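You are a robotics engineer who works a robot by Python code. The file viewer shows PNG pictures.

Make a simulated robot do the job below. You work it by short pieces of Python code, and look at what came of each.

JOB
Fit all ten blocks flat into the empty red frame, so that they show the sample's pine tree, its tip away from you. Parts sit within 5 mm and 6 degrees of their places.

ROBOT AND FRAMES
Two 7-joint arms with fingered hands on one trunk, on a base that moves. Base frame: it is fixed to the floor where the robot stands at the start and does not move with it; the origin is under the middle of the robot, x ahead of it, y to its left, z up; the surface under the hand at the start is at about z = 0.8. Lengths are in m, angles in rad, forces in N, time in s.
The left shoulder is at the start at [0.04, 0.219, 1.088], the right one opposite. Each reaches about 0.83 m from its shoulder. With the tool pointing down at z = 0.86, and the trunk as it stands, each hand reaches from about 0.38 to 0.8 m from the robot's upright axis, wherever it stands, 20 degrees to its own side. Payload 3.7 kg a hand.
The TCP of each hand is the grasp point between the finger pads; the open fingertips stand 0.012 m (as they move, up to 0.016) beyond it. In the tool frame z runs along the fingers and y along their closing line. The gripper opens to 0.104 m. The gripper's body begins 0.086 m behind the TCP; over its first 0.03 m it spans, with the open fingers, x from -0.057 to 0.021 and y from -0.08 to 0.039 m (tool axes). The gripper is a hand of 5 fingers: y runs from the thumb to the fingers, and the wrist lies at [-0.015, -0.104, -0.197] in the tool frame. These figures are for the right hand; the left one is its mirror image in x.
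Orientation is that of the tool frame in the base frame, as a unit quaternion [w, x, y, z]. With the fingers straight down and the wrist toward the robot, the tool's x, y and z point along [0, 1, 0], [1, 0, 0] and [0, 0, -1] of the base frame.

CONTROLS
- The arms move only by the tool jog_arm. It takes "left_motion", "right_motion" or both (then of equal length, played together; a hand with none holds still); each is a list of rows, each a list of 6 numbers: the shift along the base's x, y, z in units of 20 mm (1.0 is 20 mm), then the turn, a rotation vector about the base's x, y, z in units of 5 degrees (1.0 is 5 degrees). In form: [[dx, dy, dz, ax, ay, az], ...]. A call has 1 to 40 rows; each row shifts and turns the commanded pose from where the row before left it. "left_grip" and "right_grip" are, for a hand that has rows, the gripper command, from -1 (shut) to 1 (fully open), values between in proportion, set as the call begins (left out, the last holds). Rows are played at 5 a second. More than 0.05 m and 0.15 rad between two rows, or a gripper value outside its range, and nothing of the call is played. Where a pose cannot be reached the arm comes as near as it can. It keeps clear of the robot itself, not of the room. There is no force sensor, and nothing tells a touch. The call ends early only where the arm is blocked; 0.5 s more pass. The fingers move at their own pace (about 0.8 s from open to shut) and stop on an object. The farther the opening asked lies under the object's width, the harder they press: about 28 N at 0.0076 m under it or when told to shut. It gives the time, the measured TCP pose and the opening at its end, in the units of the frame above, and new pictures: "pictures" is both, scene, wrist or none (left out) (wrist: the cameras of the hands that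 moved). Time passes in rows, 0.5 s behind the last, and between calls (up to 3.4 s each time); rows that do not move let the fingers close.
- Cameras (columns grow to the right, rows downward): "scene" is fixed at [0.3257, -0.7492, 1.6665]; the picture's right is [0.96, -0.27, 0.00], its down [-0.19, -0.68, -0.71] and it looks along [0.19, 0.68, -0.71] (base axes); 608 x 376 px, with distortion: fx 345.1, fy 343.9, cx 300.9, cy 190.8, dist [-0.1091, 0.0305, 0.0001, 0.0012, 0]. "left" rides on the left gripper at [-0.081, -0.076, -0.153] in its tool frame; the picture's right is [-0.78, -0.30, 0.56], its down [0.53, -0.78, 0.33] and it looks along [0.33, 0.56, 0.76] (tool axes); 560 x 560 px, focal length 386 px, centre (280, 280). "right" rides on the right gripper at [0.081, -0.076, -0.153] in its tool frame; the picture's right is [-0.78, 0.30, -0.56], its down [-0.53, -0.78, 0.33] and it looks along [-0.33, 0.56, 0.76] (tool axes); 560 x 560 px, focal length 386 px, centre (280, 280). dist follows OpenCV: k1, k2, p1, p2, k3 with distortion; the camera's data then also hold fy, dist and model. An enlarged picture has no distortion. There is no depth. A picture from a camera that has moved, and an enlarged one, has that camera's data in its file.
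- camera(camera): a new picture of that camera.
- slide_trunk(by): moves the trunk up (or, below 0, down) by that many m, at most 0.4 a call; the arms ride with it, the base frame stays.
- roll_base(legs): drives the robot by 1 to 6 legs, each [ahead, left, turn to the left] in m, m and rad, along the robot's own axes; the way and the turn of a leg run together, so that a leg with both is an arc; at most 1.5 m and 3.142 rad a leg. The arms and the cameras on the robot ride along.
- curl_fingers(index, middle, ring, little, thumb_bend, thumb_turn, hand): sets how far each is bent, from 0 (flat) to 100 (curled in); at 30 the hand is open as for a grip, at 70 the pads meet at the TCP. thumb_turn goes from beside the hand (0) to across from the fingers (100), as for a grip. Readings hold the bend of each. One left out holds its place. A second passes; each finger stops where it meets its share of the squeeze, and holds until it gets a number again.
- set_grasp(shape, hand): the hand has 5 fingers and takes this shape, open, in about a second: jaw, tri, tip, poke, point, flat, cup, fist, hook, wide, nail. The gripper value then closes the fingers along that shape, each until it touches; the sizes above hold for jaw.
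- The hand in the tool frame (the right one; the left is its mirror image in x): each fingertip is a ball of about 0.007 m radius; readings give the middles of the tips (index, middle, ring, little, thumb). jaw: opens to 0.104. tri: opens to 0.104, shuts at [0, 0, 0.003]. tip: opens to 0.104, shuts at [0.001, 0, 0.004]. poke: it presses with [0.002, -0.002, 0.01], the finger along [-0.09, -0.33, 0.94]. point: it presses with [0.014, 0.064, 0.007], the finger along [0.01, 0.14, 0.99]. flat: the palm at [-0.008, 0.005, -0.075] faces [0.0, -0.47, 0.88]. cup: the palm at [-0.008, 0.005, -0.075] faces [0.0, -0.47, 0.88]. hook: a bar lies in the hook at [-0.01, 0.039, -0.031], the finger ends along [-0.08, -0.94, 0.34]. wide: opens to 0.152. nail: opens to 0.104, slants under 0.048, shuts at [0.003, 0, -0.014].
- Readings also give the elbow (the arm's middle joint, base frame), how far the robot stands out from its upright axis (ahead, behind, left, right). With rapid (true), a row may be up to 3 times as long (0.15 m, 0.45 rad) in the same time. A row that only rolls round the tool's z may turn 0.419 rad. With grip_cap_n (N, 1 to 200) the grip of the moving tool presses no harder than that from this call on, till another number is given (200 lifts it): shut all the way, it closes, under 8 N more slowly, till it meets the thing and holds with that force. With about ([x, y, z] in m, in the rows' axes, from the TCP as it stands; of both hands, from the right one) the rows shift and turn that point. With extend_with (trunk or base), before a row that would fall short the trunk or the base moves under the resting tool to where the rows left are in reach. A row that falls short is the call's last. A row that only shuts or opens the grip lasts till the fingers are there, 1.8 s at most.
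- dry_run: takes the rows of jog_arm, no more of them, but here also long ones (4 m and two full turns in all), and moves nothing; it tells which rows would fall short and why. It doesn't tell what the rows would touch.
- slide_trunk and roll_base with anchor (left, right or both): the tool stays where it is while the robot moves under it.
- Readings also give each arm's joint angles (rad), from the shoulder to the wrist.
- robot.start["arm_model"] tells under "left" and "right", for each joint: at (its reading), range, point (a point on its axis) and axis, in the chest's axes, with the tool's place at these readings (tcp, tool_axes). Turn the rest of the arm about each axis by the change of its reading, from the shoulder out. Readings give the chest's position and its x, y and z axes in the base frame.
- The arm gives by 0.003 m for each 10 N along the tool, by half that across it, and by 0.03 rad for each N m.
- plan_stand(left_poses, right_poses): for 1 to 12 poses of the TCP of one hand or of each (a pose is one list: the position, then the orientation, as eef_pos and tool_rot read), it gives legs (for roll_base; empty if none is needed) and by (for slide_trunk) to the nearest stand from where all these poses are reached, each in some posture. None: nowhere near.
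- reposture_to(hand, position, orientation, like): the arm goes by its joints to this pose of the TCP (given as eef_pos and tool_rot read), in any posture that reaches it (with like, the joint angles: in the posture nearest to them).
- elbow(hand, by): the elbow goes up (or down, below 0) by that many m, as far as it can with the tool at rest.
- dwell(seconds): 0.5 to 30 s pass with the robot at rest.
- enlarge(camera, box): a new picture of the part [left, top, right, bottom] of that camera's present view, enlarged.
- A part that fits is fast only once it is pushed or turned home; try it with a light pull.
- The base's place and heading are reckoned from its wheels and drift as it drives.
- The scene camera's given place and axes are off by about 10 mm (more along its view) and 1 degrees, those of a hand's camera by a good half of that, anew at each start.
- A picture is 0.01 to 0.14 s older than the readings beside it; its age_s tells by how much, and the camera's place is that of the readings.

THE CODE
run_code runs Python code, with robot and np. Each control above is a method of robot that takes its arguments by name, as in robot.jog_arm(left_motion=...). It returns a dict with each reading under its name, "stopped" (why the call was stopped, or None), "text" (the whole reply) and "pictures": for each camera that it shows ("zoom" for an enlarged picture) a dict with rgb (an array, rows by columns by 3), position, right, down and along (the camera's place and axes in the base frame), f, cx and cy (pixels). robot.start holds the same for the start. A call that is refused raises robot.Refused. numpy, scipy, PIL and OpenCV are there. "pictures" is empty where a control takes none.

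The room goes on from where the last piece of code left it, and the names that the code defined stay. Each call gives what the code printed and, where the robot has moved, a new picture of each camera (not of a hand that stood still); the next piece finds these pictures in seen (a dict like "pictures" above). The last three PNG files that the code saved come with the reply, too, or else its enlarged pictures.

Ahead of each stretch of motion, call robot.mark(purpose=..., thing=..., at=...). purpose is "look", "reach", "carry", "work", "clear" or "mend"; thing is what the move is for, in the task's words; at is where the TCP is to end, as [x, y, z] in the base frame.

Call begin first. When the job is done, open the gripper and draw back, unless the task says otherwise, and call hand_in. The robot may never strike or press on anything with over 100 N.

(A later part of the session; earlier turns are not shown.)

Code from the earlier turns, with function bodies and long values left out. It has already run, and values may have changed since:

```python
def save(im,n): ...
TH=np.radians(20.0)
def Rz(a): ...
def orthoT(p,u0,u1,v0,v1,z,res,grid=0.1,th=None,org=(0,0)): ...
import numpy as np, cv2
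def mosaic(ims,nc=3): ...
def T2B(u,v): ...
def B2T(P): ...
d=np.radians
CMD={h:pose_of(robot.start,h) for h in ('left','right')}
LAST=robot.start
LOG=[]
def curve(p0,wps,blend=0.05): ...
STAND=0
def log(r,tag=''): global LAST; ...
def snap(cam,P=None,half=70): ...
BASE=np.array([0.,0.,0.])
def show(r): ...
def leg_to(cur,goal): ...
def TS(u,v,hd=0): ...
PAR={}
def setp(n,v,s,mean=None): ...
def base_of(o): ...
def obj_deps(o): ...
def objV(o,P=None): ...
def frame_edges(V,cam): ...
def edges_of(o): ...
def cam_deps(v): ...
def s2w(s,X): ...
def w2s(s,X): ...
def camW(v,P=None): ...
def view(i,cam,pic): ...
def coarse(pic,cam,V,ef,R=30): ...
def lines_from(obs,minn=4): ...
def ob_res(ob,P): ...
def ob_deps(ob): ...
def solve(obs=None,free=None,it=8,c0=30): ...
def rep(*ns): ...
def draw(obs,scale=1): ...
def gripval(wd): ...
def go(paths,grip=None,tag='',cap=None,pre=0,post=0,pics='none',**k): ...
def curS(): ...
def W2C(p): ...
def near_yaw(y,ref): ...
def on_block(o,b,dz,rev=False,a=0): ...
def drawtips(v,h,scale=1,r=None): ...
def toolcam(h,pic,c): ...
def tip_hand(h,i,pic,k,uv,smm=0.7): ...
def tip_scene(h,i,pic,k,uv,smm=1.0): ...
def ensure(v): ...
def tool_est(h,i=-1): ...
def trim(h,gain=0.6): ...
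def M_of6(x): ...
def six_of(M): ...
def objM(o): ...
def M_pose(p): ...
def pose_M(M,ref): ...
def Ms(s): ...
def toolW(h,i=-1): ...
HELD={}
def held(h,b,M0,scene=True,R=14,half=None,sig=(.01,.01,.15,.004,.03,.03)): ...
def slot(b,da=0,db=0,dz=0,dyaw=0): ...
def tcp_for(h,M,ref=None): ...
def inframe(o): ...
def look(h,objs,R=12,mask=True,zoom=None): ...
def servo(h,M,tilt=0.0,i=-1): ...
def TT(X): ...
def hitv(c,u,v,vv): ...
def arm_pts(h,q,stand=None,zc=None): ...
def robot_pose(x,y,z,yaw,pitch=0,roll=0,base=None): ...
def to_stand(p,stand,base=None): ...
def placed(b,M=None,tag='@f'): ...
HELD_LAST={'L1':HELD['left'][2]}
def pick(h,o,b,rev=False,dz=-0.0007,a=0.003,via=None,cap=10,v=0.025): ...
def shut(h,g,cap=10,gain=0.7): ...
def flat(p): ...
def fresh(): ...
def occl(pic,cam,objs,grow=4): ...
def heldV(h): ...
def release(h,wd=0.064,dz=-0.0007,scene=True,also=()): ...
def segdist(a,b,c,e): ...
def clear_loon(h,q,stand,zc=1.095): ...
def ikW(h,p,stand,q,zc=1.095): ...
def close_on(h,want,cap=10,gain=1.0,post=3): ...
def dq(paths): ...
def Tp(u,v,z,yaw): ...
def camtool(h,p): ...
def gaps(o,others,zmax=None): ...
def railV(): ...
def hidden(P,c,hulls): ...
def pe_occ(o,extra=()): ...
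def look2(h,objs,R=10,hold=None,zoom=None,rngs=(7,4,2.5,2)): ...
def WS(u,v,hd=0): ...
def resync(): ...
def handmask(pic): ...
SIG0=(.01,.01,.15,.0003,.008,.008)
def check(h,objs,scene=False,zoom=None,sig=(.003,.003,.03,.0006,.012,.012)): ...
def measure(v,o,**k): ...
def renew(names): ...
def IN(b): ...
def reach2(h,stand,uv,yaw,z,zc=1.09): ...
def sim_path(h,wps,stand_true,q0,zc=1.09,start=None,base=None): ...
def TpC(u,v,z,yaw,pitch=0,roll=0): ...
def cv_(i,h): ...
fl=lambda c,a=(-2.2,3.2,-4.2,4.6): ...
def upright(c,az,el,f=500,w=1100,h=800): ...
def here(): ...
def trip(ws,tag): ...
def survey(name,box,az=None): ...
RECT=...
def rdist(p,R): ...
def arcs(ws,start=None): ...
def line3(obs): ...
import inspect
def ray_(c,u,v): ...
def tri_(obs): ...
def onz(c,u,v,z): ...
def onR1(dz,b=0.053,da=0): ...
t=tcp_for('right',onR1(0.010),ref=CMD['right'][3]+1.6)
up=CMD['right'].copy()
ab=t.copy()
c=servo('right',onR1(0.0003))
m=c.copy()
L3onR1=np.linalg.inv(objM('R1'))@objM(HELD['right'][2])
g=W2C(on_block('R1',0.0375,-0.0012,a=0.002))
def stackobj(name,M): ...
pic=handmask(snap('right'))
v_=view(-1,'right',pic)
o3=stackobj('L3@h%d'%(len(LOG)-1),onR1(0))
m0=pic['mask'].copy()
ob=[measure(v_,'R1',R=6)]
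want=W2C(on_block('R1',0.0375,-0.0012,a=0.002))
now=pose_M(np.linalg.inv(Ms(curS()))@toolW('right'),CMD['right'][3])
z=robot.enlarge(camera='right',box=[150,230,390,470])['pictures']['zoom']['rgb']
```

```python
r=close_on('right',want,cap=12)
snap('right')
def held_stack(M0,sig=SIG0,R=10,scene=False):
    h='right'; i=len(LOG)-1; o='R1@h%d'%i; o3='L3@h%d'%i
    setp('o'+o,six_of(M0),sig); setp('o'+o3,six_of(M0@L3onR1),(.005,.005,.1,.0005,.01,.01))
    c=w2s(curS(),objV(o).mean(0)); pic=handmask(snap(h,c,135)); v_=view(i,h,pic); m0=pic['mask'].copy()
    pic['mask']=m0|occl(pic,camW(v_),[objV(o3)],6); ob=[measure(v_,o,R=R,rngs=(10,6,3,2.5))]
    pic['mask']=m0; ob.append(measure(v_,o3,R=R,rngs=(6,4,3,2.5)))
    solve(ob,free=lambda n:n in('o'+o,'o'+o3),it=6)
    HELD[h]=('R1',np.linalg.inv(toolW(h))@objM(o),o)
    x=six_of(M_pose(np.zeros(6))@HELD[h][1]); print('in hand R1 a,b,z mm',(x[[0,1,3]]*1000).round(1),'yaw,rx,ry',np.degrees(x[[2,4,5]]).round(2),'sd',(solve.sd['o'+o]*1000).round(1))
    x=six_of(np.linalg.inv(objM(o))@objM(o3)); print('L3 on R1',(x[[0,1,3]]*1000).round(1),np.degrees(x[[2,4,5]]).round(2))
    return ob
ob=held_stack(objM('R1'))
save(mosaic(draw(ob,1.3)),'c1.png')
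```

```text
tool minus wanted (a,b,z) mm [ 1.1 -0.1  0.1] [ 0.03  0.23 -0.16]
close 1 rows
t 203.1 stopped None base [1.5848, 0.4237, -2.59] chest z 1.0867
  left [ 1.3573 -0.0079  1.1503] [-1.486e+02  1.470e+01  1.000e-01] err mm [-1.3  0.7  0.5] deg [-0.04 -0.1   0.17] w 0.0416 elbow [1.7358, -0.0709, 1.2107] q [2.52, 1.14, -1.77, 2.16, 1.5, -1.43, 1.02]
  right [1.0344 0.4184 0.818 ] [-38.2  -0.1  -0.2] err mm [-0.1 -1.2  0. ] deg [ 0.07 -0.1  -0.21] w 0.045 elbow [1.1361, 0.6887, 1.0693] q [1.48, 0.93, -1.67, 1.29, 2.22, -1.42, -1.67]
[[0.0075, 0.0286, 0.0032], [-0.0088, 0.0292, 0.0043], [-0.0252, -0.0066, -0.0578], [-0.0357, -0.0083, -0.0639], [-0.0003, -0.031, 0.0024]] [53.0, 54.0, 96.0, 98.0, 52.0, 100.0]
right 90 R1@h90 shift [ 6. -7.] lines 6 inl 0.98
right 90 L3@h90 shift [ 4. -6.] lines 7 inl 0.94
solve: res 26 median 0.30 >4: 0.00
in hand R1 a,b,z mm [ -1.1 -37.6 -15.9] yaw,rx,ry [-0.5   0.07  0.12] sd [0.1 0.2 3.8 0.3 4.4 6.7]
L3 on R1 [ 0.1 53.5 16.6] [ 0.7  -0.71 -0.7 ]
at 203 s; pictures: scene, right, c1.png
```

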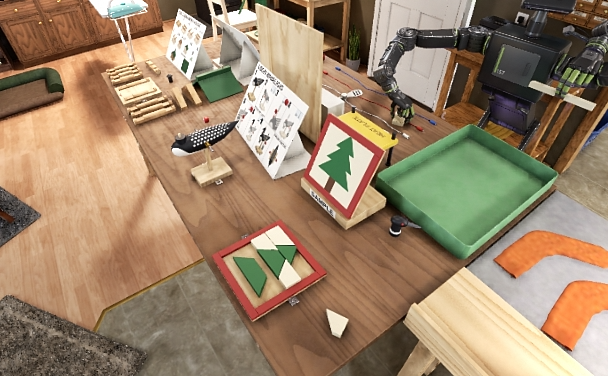

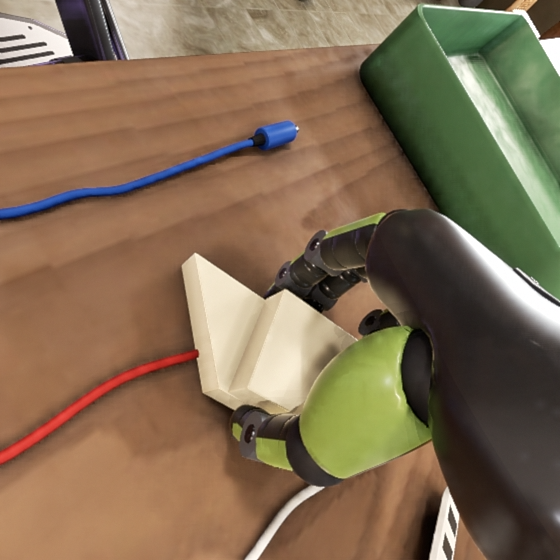

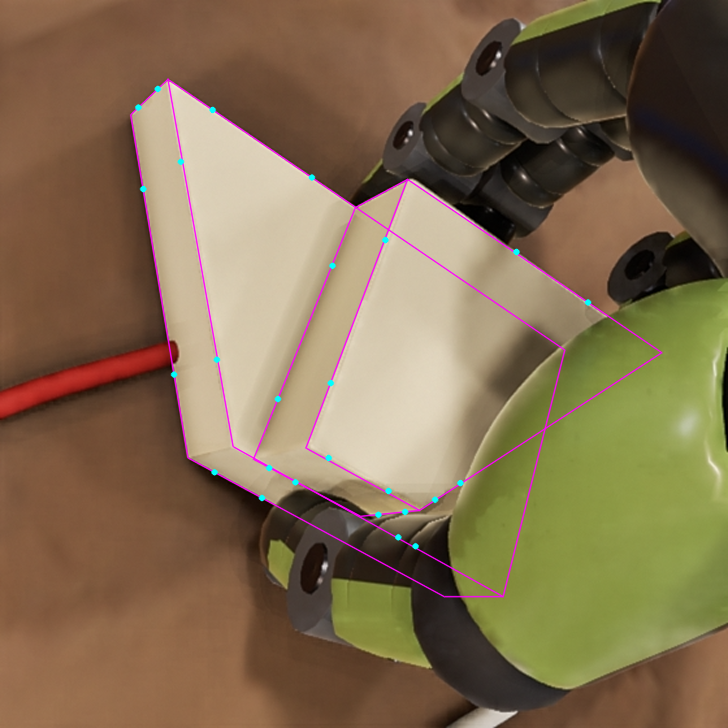

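```python
up=CMD['right'].copy(); up[2]+=0.04
for pk in [(0.42,-0.25,1.10,20),(0.42,-0.25,1.12,10),(0.42,-0.28,1.10,0)]:
    parkR=robot_pose(*pk); parkR[3]=near_yaw(parkR[3],up[3]-1.5)
    q=np.array(LAST['right_joint angles']); 
    for p in curve(CMD['right'],[up,parkR])[::6]: q,e,pts=ikW('right',p,BASE,q,1.087)
    print(pk,q.round(2),round(e,4),pts[3].round(2),dq({'right':[up,parkR]}))
tgt=slot('R1')
robot.mark(purpose='carry',thing='cream blocks of the first and third row, to the red frame',at=[float(x) for x in (tgt@np.array([0,0.0375,0.03,1]))[:3]])
r=go({'right':[up]},v=0.015,tag='lift stack')
snap('right'); ob=held_stack(toolW('right')@HELD['right'][1])
save(mosaic(draw(ob,1.3)),'c1.png')
```

```text
(0.42, -0.25, 1.1, 20) [ 2.14  1.21 -1.61  1.98  1.78 -1.32  0.3 ] 0.0 [ 0.15 -0.51  0.07] every row is in reach right 
(0.42, -0.25, 1.12, 10) [ 2.2   1.18 -1.61  1.99  1.72 -1.38  0.49] 0.0 [ 0.15 -0.5   0.08] every row is in reach right 
(0.42, -0.28, 1.1, 0) [ 2.16  1.24 -1.61  2.04  1.62 -1.41  0.6 ] 0.0 [ 0.14 -0.51  0.07] every row is in reach right 
lift stack 4 rows
t 204.4 stopped None base [1.5848, 0.4237, -2.59] chest z 1.0867
  left [ 1.3573 -0.008   1.1503] [-148.6   14.8   -0. ] err mm [-1.3  0.6  0.5] deg [-0.02 -0.04  0.06] w 0.0416 elbow [1.7358, -0.0709, 1.2107] q [2.52, 1.14, -1.77, 2.16, 1.5, -1.43, 1.02]
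  right [1.0349 0.418  0.8582] [-38.2  -0.1  -0.2] err mm [ 0.4 -1.6  0.2] deg [ 0.07 -0.1  -0.21] w 0.0427 elbow [1.1368, 0.6919, 1.0823] q [1.54, 0.95, -1.63, 1.32, 2.22, -1.48, -1.61]
right 91 R1@h91 shift [-2.  2.] lines 6 inl 0.97
right 91 L3@h91 shift [-2.  1.] lines 7 inl 0.89
solve: res 26 median 0.33 >4: 0.00
in hand R1 a,b,z mm [ -1.5 -37.7 -16. ] yaw,rx,ry [-0.38 -0.18  0.09] sd [0.1 0.1 3.6 0.3 4.4 6.5]
L3 on R1 [ 0.4 53.6 17. ] [ 0.49  0.05 -0.46]
at 204 s; pictures: scene, right, c1.png
```

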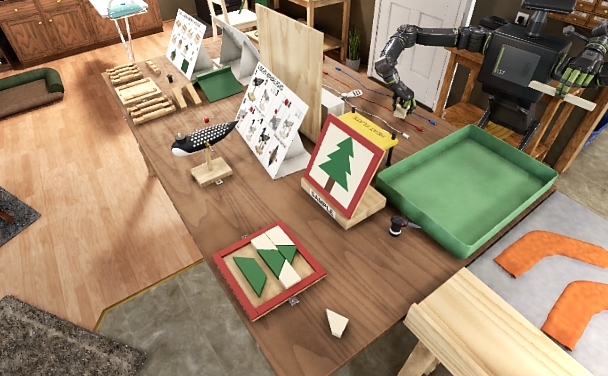

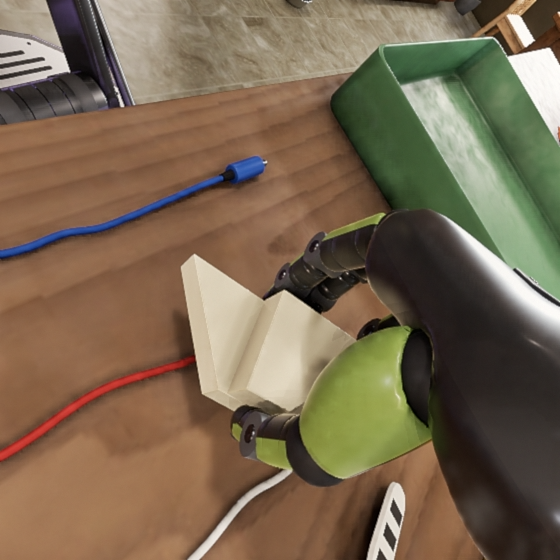

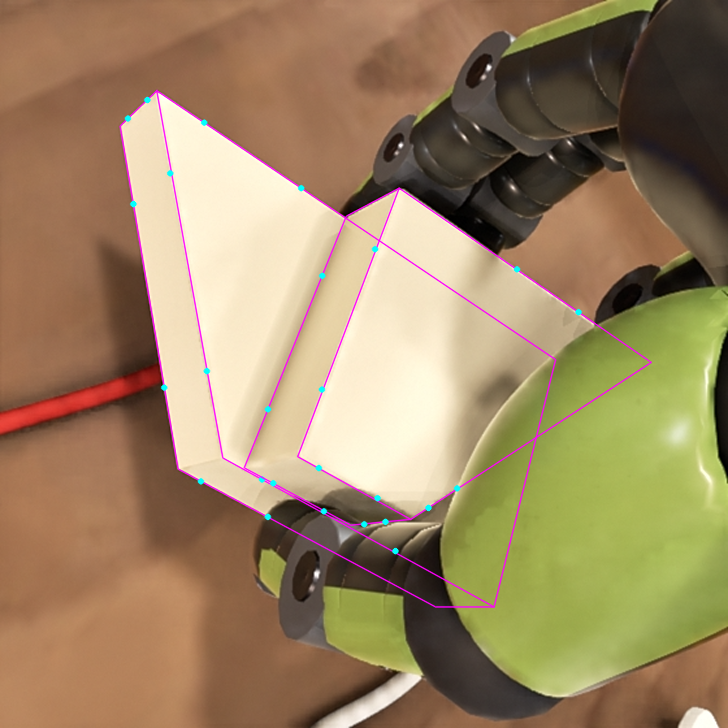

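```python
parkR=robot_pose(0.42,-0.25,1.12,5); parkR[3]=near_yaw(parkR[3],up[3]-1.5)
r=go({'right':[parkR]},v=0.03,w=0.11,tag='park stack')
print(r['stands out'])
snap('right'); ob=held_stack(toolW('right')@HELD['right'][1])
for i,e in enumerate(LOG):
    if i>0 and e['stand']!=LOG[i-1]['stand']:
        b=e['r']['robot x, y, heading']; s=PAR.get('s%d'%e['stand'])
        if s is not None:
            p=B2T(s2w(s,np.r_[b[:2],0])); print(i,e['tag'],e['stand'],p[:2].round(3),round(np.degrees(b[2]+s[2]-TH),1),s.round(3),e['r']['stands out'],e['r']['t'])
        else: print(i,e['tag'],e['stand'],b)
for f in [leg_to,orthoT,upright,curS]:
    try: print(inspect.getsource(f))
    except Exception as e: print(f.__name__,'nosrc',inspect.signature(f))
import os; print(sorted(os.listdir('.'))[:80], os.getcwd())
```

```text
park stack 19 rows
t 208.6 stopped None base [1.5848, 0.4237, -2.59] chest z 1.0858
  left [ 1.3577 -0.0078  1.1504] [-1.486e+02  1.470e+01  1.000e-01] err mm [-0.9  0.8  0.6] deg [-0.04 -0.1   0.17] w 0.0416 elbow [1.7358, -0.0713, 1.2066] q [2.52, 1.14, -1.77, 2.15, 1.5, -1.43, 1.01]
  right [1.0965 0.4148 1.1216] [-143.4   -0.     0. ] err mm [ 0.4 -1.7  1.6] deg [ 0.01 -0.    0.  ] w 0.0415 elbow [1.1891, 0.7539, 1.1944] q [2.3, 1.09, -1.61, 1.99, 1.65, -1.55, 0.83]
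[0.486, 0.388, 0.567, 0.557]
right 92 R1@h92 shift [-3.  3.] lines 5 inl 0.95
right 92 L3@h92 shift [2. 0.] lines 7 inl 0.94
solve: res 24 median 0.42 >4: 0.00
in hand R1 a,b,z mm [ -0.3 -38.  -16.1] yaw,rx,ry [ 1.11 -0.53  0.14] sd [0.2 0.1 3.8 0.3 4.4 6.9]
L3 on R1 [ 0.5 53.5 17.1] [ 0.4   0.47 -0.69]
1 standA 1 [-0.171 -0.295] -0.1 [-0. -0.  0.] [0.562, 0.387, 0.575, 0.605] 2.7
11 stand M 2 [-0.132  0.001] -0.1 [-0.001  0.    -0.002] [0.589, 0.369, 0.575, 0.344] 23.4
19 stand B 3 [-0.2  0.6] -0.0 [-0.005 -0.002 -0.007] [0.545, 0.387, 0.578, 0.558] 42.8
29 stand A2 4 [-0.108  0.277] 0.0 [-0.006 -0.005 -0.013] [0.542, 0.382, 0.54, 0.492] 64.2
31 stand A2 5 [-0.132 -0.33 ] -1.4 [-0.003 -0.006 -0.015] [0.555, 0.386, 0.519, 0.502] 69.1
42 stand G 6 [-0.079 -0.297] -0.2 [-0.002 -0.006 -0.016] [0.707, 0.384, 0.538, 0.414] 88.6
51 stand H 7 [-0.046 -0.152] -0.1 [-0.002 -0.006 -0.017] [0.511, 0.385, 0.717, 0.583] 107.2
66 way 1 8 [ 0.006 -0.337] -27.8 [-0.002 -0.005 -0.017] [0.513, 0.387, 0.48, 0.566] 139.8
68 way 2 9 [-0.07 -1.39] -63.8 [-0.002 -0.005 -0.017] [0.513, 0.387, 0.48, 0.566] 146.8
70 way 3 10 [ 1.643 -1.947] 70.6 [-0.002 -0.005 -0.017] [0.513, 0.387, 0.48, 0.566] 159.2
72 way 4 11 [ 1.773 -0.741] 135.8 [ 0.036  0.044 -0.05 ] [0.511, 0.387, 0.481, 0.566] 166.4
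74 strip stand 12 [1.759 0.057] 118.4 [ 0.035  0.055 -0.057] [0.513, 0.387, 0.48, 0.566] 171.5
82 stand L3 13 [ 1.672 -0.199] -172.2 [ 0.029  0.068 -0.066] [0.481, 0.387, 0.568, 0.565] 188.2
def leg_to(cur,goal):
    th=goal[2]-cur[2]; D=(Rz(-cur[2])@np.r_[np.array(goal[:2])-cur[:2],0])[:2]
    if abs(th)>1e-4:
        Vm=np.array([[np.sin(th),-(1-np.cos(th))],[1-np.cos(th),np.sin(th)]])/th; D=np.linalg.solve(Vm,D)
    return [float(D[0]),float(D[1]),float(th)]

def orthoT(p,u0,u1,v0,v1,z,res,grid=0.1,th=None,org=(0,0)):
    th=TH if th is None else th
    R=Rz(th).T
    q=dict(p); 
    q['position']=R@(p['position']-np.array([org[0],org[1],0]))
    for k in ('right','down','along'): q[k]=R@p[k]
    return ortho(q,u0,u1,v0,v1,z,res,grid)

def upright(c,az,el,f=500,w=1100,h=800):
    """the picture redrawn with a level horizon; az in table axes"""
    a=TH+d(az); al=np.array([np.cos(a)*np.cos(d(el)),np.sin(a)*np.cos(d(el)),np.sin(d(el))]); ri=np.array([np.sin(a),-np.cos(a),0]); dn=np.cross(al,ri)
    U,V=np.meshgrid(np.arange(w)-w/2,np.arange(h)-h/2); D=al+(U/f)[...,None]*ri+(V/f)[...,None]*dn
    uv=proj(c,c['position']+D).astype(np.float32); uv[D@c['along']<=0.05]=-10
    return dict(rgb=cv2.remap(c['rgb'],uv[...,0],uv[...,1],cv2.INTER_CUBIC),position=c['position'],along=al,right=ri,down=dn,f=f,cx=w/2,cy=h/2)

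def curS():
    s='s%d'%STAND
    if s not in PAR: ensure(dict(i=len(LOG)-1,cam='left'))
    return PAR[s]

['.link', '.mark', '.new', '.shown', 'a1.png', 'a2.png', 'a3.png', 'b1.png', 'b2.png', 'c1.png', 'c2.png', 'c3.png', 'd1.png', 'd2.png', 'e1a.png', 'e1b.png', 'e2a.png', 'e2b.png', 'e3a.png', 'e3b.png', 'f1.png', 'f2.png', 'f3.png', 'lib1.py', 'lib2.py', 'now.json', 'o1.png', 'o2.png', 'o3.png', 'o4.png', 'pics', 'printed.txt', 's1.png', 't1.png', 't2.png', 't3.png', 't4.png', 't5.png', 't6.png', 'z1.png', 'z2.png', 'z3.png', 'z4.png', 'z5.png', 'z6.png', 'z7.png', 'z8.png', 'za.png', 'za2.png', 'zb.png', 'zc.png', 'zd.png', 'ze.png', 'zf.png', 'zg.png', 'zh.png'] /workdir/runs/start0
at 209 s; pictures: scene, right, 407_zoom.png
```

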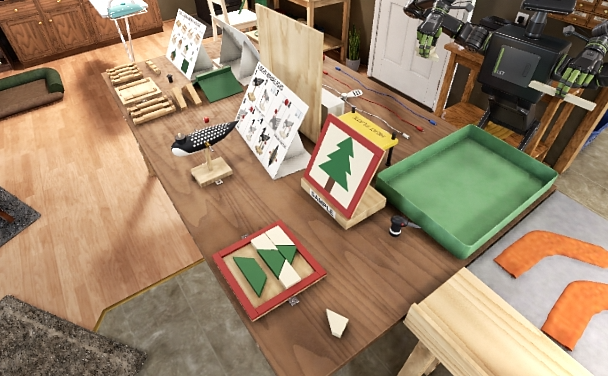

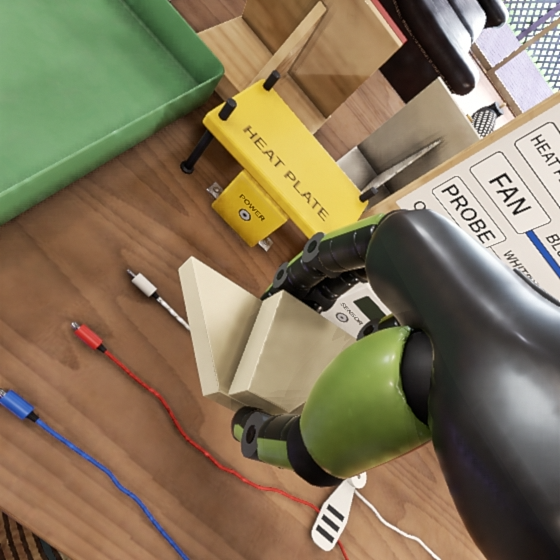

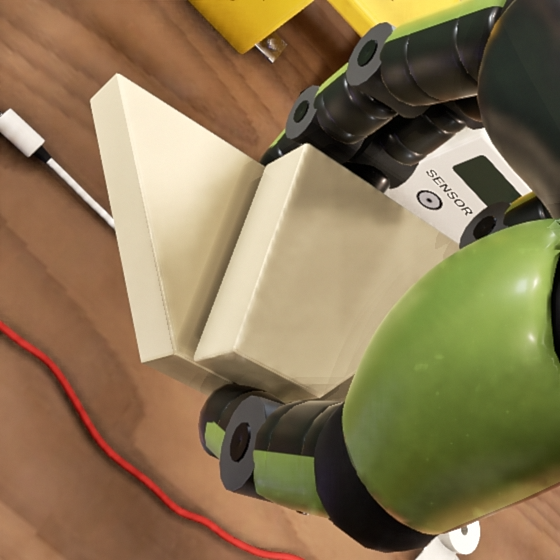

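```python
RECT['cloth']=(0.62,0.78,-1.3,-1.12)
w1=[(1.76,-0.62,245),(1.8,-1.45,262),(1.65,-1.97,232),(1.25,-2.1,190),(0.7,-2.07,178)]
arcs(w1)
w2=[(0.2,-1.78,160),(-0.08,-1.35,120),(-0.2,-0.85,75),(-0.19,-0.30,0)]
arcs(w2,start=w1[-1])
def upper(ws,start=None):
    cur=np.array(here() if start is None else start,float); cur[2]=d(cur[2])
    pts=dict(Lh=(0.42,0.25),Rh=(0.42,-0.25),Le=(0.13,0.5),Re=(0.16,-0.49))
    for w in ws:
        g=np.array([w[0],w[1],d(w[2])]); L=leg_to(cur,g); p=cur.copy(); best={}
        for k in range(60):
            p[:2]+=(Rz(p[2]+L[2]/120)@[L[0]/60,L[1]/60,0])[:2]; p[2]+=L[2]/60
            for n,q in pts.items():
                x=p[:2]+(Rz(p[2])@[*q,0])[:2]
                for m in ('cloth','hutch','pot','wall','chair'): best[n,m]=min(best.get((n,m),9),rdist(x,RECT[m]))
        cur=g; print(w,{k:round(float(v),2) for k,v in best.items() if v<0.4})
upper(w1); upper(w2,w1[-1])
```

```text
(1.76, -0.62, 245) [0.19 0.41 1.  ] {'table': 0.01, 'grey': 0.05, 'work': 0.05, 'rug': 0.1, 'rug2': 0.03}
(1.8, -1.45, 262) [0.79 0.28 0.3 ] {'table': 0.12, 'grey': 0.09, 'work': 0.14, 'bowl': 0.2}
(1.65, -1.97, 232) [ 0.54  0.07 -0.52] {'grey': 0.11, 'pot': 0.21, 'bowl': 0.2}
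(1.25, -2.1, 190) [ 0.42 -0.1  -0.73] {'grey': 0.17, 'dining': 0.22}
(0.7, -2.07, 178) [ 0.55 -0.07 -0.21] {'grey': 0.18, 'dining': 0.22}
(0.2, -1.78, 160) [ 0.55 -0.19 -0.31] {'bench': 0.15, 'grey': 0.15, 'bin': 0.13}
(-0.08, -1.35, 120) [ 0.5  -0.15 -0.7 ] {'bench': 0.15, 'grey': 0.24, 'bin': 0.1}
(-0.2, -0.85, 75) [ 0.52  0.06 -0.79] {'table': 0.12}
(-0.19, -0.3, 0) [ 0.37  0.46 -1.31] {'table': 0.04}
(1.76, -0.62, 245) {}
(1.8, -1.45, 262) {('Lh', 'hutch'): 0.37, ('Lh', 'pot'): 0.26, ('Le', 'pot'): 0.15, ('Le', 'wall'): 0.32}
(1.65, -1.97, 232) {('Lh', 'hutch'): 0.27, ('Lh', 'pot'): 0.27, ('Le', 'hutch'): 0.05, ('Le', 'pot'): 0.0, ('Le', 'wall'): 0.32}
(1.25, -2.1, 190) {('Lh', 'chair'): 0.36, ('Le', 'hutch'): 0.17, ('Le', 'pot'): 0.35}
(0.7, -2.07, 178) {('Lh', 'chair'): 0.37, ('Le', 'chair'): 0.18, ('Re', 'cloth'): 0.28}
(0.2, -1.78, 160) {('Le', 'chair'): 0.22, ('Re', 'cloth'): 0.26}
(-0.08, -1.35, 120) {('Re', 'cloth'): 0.39}
(-0.2, -0.85, 75) {('Re', 'cloth'): 0.39}
(-0.19, -0.3, 0) {}
at 209 s; pictures: none, as the robot has not moved
```

```python
w1=[(1.78,-0.45,220),(1.77,-1.45,250),(1.6,-1.94,212),(1.22,-2.09,186),(0.7,-2.07,178)]
arcs(w1); upper(w1)
from PIL import Image
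for n in ('e2b.png','e3b.png'): print(n,Image.open(n).size)
save(np.array(Image.open('e2b.png').convert('RGB')),'c1.png'); save(np.array(Image.open('e3b.png').convert('RGB')),'c2.png')
```

```text
(1.78, -0.45, 220) [0.   0.28 0.56] {'table': 0.03, 'grey': 0.15, 'work': 0.01, 'rug': 0.1, 'rug2': 0.03}
(1.77, -1.45, 250) [0.83 0.57 0.52] {'table': 0.09, 'grey': 0.05, 'work': 0.02, 'bowl': 0.23}
(1.6, -1.94, 212) [ 0.5   0.18 -0.66] {'grey': 0.08, 'pot': 0.25, 'bowl': 0.23}
(1.22, -2.09, 186) [ 0.41  0.02 -0.45] {'grey': 0.12, 'dining': 0.23}
(0.7, -2.07, 178) [ 0.52 -0.04 -0.14] {'grey': 0.18, 'dining': 0.23}
(1.78, -0.45, 220) {}
(1.77, -1.45, 250) {('Lh', 'pot'): 0.39, ('Le', 'pot'): 0.08}
(1.6, -1.94, 212) {('Lh', 'hutch'): 0.39, ('Lh', 'pot'): 0.39, ('Le', 'hutch'): 0.14, ('Le', 'pot'): 0.07}
(1.22, -2.09, 186) {('Lh', 'chair'): 0.4, ('Le', 'hutch'): 0.37, ('Le', 'chair'): 0.39, ('Re', 'cloth'): 0.39}
(0.7, -2.07, 178) {('Lh', 'chair'): 0.4, ('Le', 'chair'): 0.19, ('Re', 'cloth'): 0.28}
e2b.png (1700, 850)
e3b.png (1700, 850)
at 209 s; pictures: c1.png, c2.png
```

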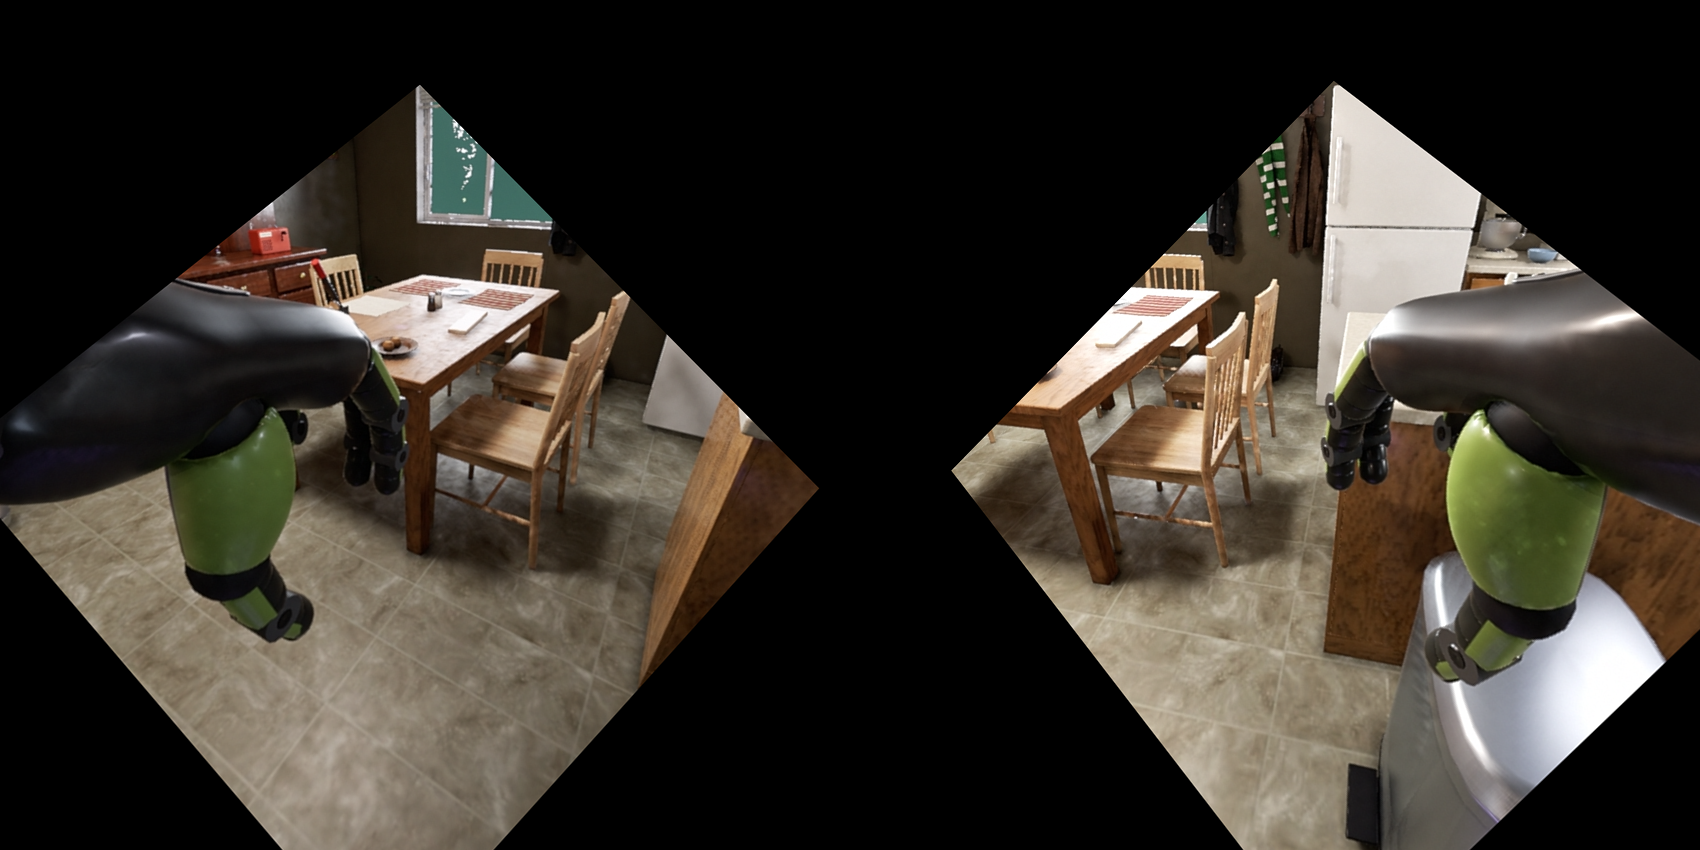

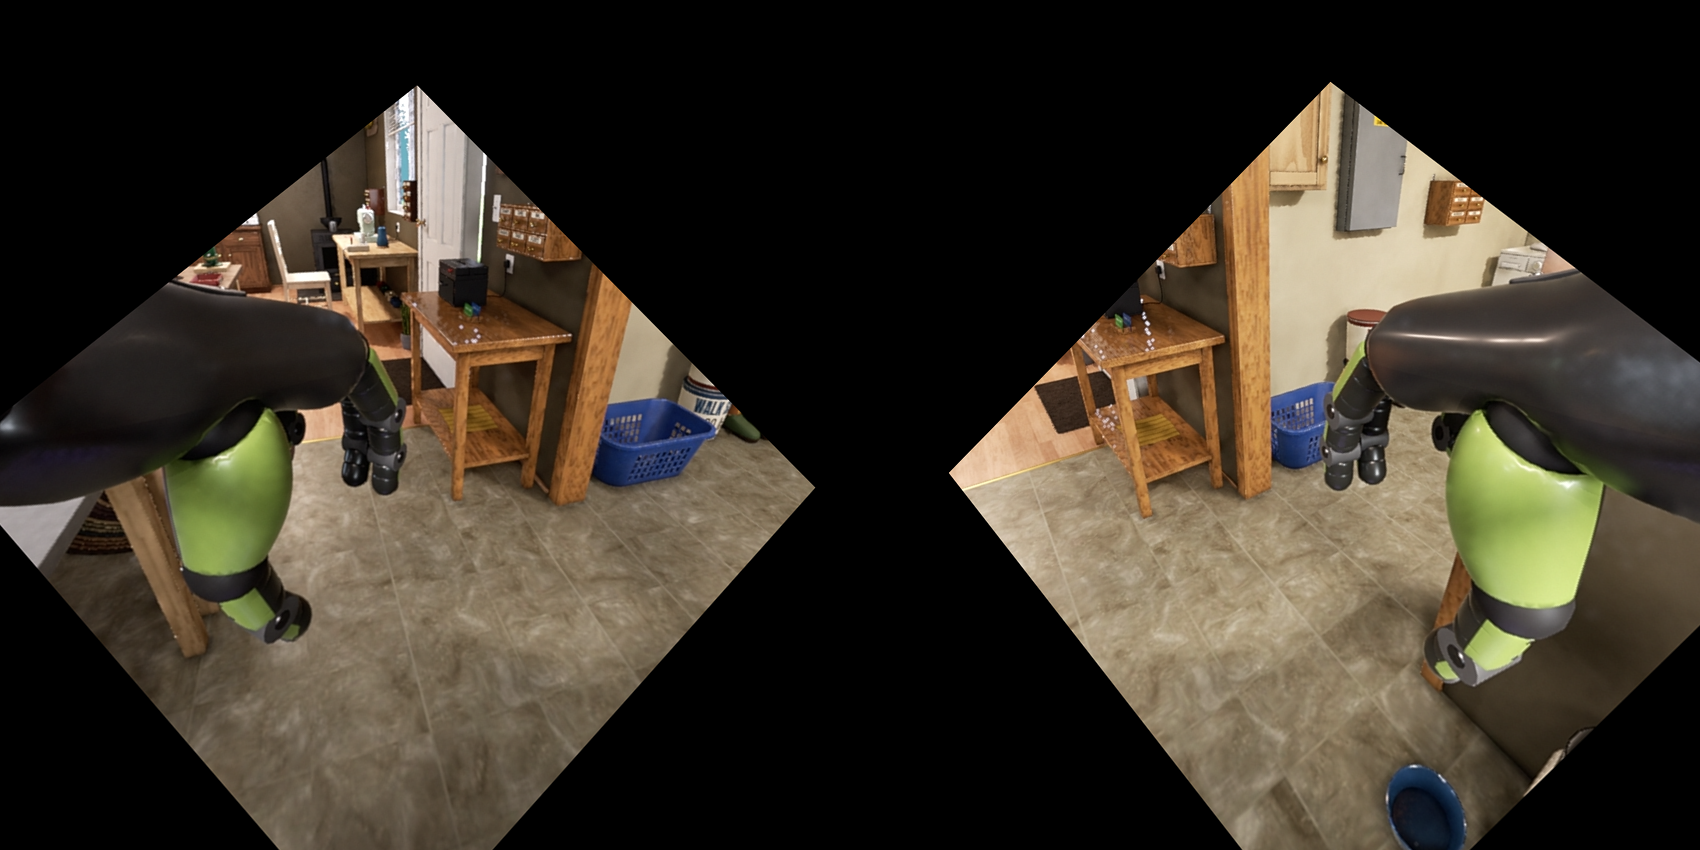

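```python
def trip2(ws,tag,bias=0.0075):
    """drive by true table coordinates, allowing for the heading drift per metre; carries the estimate of the true pose on"""
    global BASE,STAND
    h0=here(); cur=TS(*h0); cur[2]=TH+d(h0[2]); legs=[]; odo=BASE.copy()
    for w in ws:
        g=TS(*w); g[2]=TH+d(w[2]); L=leg_to(cur,g); L[2]+=bias*np.hypot(L[0],L[1]); legs.append(L); cur=g
        th=L[2]; Vm=np.array([[np.sin(th),-(1-np.cos(th))],[1-np.cos(th),np.sin(th)]])/th if abs(th)>1e-4 else np.eye(2)
        odo[:2]+=Rz(odo[2])[:2,:2]@Vm@L[:2]; odo[2]+=th
    r=robot.roll_base(legs=legs)
    nb=np.array(r['robot x, y, heading'],float); nb[2]+=2*np.pi*np.round((odo[2]-nb[2])/(2*np.pi))
    for h in CMD:
        loc=Rz(-BASE[2])@(CMD[h][:3]-[BASE[0],BASE[1],0]); CMD[h][:3]=Rz(nb[2])@loc+[nb[0],nb[1],0]; CMD[h][3]+=nb[2]-BASE[2]
    BASE=nb; STAND+=1; log(r,tag); show(r)
    e=nb-odo; print('landing error',e.round(4))
    tr=cur.copy(); tr[:2]+=(Rz(cur[2]-odo[2])@np.r_[e[:2],0])[:2]; tr[2]+=e[2]
    th=tr[2]-nb[2]; s=np.r_[tr[:2]-(Rz(th)@np.r_[nb[:2],0])[:2],th]
    setp('s%d'%STAND,s,[0.15,0.15,0.06]); print('s',s.round(3),'now at',here().round(3),r['chest axes'][2],r['stands out'])
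    if r['stopped']: print(r['text'])
    return r
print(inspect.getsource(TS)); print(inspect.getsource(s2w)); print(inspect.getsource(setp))
w1=[(1.76,-0.48,228),(1.78,-1.45,246),(1.61,-1.95,212),(1.22,-2.1,186),(0.7,-2.07,178)]
arcs(w1); upper(w1); print(here(),BASE)
```

```text
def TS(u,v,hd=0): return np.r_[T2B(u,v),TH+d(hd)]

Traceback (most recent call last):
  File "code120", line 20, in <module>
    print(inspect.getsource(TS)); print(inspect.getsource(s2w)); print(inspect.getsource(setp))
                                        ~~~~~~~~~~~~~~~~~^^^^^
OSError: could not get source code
at 209 s; pictures: none, as the robot has not moved
```

```python
print(s2w(np.array([0.1,0.2,0.3]),np.array([1.,2,0])), Rz(0.3)@[1,2,0]+[0.1,0.2,0])
print(T2B(1,2))
w1=[(1.76,-0.48,228),(1.78,-1.45,246),(1.61,-1.95,212),(1.22,-2.1,186),(0.7,-2.07,178)]
arcs(w1); upper(w1); print(here(),BASE)
```

```text
[0.46429608 2.40619318 0.        ] [0.46429608 2.40619318 0.        ]
[0.25565233 2.22140538]
(1.76, -0.48, 228) [0.05 0.3  0.7 ] {'table': 0.03, 'grey': 0.12, 'work': 0.05, 'rug': 0.1, 'rug2': 0.03}
(1.78, -1.45, 246) [0.81 0.55 0.31] {'table': 0.1, 'grey': 0.07, 'work': 0.06, 'bowl': 0.22}
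(1.61, -1.95, 212) [ 0.5   0.2  -0.59] {'grey': 0.09, 'pot': 0.24, 'bowl': 0.22}
(1.22, -2.1, 186) [ 0.42  0.01 -0.45] {'grey': 0.13, 'dining': 0.22}
(0.7, -2.07, 178) [ 0.52 -0.05 -0.14] {'grey': 0.18, 'dining': 0.22}
(1.76, -0.48, 228) {}
(1.78, -1.45, 246) {('Le', 'pot'): 0.07}
(1.61, -1.95, 212) {('Le', 'hutch'): 0.14, ('Le', 'pot'): 0.07}
(1.22, -2.1, 186) {('Lh', 'chair'): 0.39, ('Le', 'hutch'): 0.36, ('Le', 'chair'): 0.38}
(0.7, -2.07, 178) {('Lh', 'chair'): 0.39, ('Le', 'chair'): 0.18, ('Re', 'cloth'): 0.28}
[  1.67159085  -0.19857904 187.79900032] [1.5848     0.4237     3.69318531]
at 209 s; pictures: none, as the robot has not moved
```

```python
r=trip2(w1,'back 1')
cs=survey('g1',(-1.2,0.8,-2.8,-0.8))
ob=held_stack(toolW('right')@HELD['right'][1])
```

```text
t 288.5 stopped None base [1.468, -1.6882, -2.733] chest z 1.0855
  left [ 1.1795 -2.0827  1.1495] [-1.565e+02  1.480e+01 -1.000e-01] err mm [-3.   1.2 -0.3] deg [ 0.19 -0.05  0.01] w 0.0409 elbow [1.5439, -2.1952, 1.2094] q [2.52, 1.14, -1.77, 2.15, 1.5, -1.43, 1.01]
  right [ 0.9791 -1.6273  1.1189] [-151.4   -0.     0. ] err mm [-4.1 -1.6 -1.1] deg [ 0.15 -0.    0.  ] w 0.042 elbow [1.1172, -1.303, 1.1917] q [2.3, 1.09, -1.61, 1.99, 1.65, -1.55, 0.83]
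landing error [-0.0026  0.0027  0.0074]
s [ 0.048  0.107 -0.087] now at [  0.699  -2.066 178.422] [-0.0009, -0.0005, 1.0] [0.486, 0.388, 0.567, 0.558]
right 94 R1@h94 shift [2. 1.] lines 5 inl 0.90
right 94 L3@h94 shift [3. 5.] lines 6 inl 0.88
solve: res 22 median 0.48 >4: 0.00
in hand R1 a,b,z mm [ -1.9 -37.9 -16.1] yaw,rx,ry [-0.05 -0.11  0.04] sd [0.2 0.1 3.8 0.3 4.5 7. ]
L3 on R1 [ 0.6 53.1 16.8] [ 0.53  0.69 -1.05]
at 289 s; pictures: scene, right, left, g1a.png, g1b.png
```

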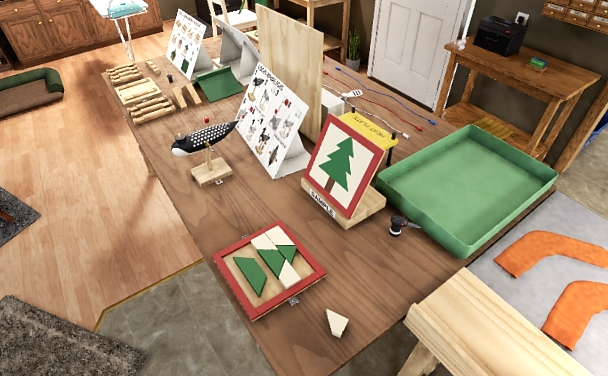

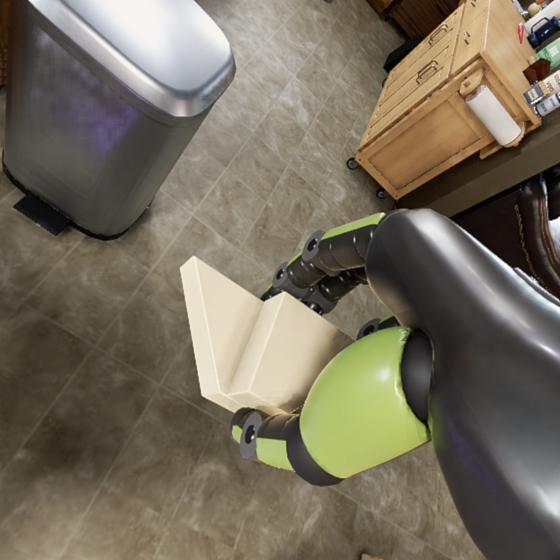

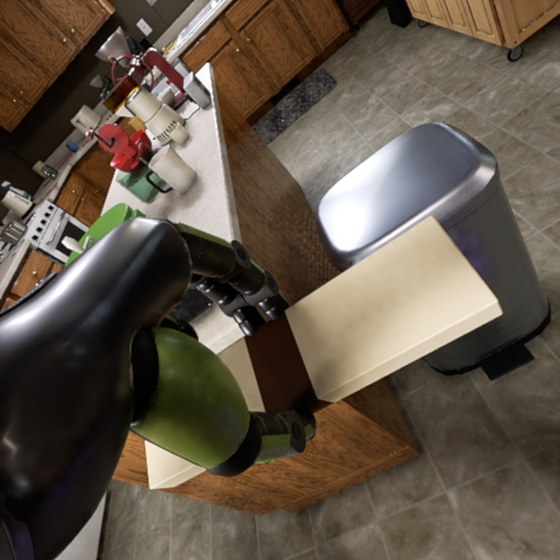

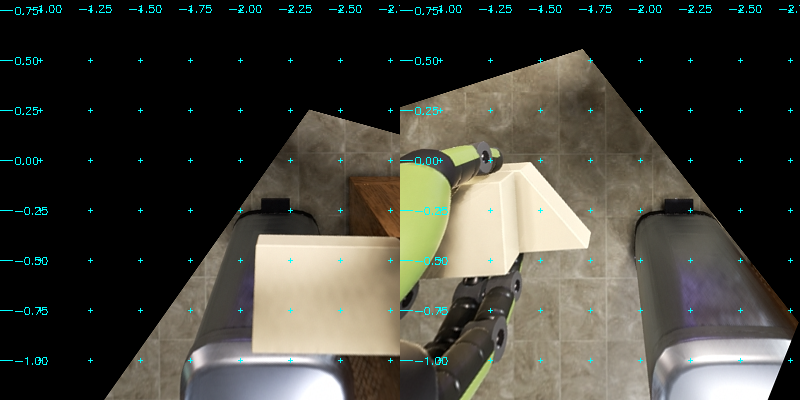

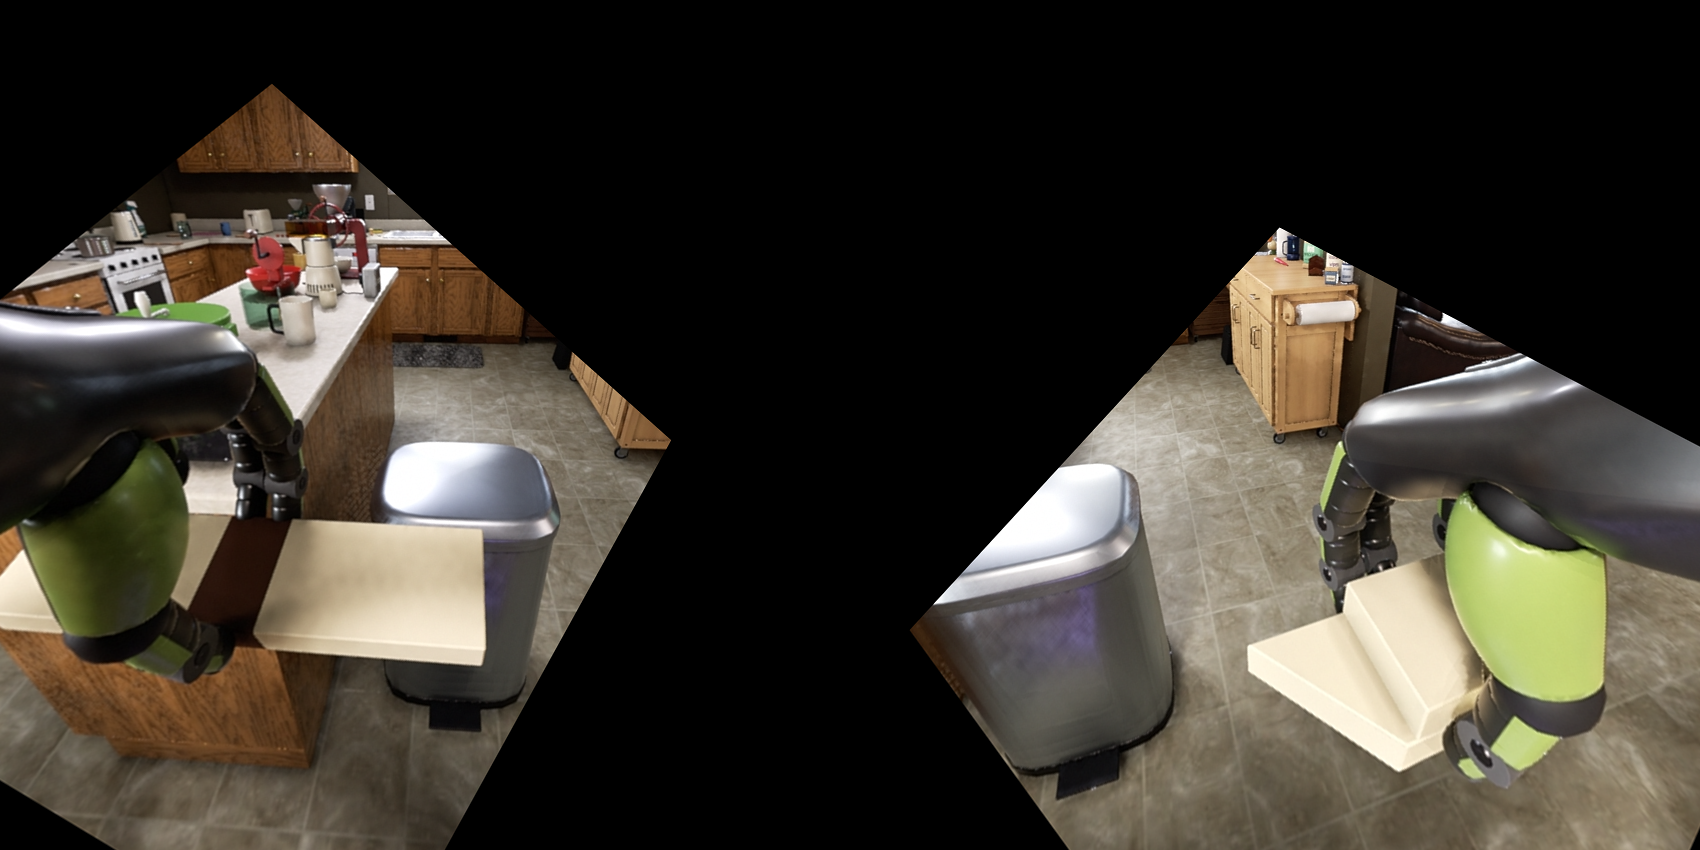

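```python
print(r['text'])
w2=[(0.2,-1.78,160),(-0.1,-1.35,120),(-0.24,-0.85,75),(-0.19,-0.30,0)]
arcs(w2); upper(w2)
```

```text
t: 288.5
left_eef_pos: [1.1795, -2.0827, 1.1495]
left_tool_rot: [0.107, 0.829, -0.544, -0.071]
left_grip_width: 0.0409
left_shape: tri
left_bend: [55.0, 55.0, 100.0, 100.0, 54.0, 100.0]
left_fingertips: [[-0.0081, 0.0254, 0.0036], [0.0084, 0.0265, 0.0037], [0.0251, -0.0048, -0.0658], [0.0372, -0.0045, -0.07], [-0.0001, -0.0326, 0.0035]]
left_joint angles: [2.525, 1.14, -1.772, 2.149, 1.504, -1.428, 1.012]
left_elbow: [1.5439, -2.1952, 1.2094]
right_eef_pos: [0.9791, -1.6273, 1.1189]
right_tool_rot: [0.0, 0.86, -0.511, 0.0]
right_grip_width: 0.042
right_shape: tri
right_bend: [54.0, 54.0, 100.0, 100.0, 52.0, 100.0]
right_fingertips: [[0.0097, 0.0275, 0.0035], [-0.0095, 0.0265, 0.0034], [-0.0262, -0.0052, -0.065], [-0.037, -0.0047, -0.071], [-0.0001, -0.0313, 0.0031]]
right_joint angles: [2.297, 1.089, -1.607, 1.991, 1.651, -1.546, 0.829]
right_elbow: [1.1172, -1.303, 1.1917]
trunk travel left (down, up): [-0.323, 0.148]
robot x, y, heading: [1.468, -1.6882, -2.733]
stands out: [0.486, 0.388, 0.567, 0.558]
chest position: [1.4662, -1.6874, 1.0855]
chest axes: [[-0.9173, -0.3981, -0.001], [0.3981, -0.9173, -0.0001], [-0.0009, -0.0005, 1.0]]
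(0.2, -1.78, 160) [ 0.55 -0.19 -0.32] {'bench': 0.15, 'grey': 0.15, 'bin': 0.13}
(-0.1, -1.35, 120) [ 0.52 -0.14 -0.7 ] {'bench': 0.15, 'grey': 0.24, 'bin': 0.1}
(-0.24, -0.85, 75) [ 0.53  0.08 -0.79] {'table': 0.15}
(-0.19, -0.3, 0) [ 0.4   0.44 -1.31] {'table': 0.04}
(0.2, -1.78, 160) {('Le', 'chair'): 0.22, ('Re', 'cloth'): 0.26}
(-0.1, -1.35, 120) {}
(-0.24, -0.85, 75) {}
(-0.19, -0.3, 0) {}
at 289 s; pictures: none, as the robot has not moved
```

```python
cR=cs[1]
for nm,(u,v) in dict(wheel1=(352,166),wheel2=(382,197),post=(450,216),chairbase=(470,222),corner=(559,559)).items():
    print(nm,B2T(onz(cR,u,v,0))[:2].round(2))
c83=camW(view(83,'right',LOG[83]['pics']['right'][0]))
save(np.hstack([orthoT(cR,-2.0,0.5,-2.2,0.3,0,0.005,0.25),orthoT(c83,-2.0,0.5,-2.2,0.3,0.55,0.005,0.25)]),'c1.png')
save(upright(c83,185,-15,700,1100,800)['rgb'],'c2.png')
print(B2T(c83['position']),c83['position'][2],B2T(cR['position']))
```

```text
wheel1 [-1.59 -1.26]
wheel2 [-1.58 -1.  ]
post [-2.   -0.39]
chairbase [-2.15 -0.17]
corner [-0.27  0.88]
[ 1.34054597 -0.07682305  0.        ] 1.280257548396163 [ 0.36074138 -1.88137712  0.        ]
at 289 s; pictures: c1.png, c2.png
```

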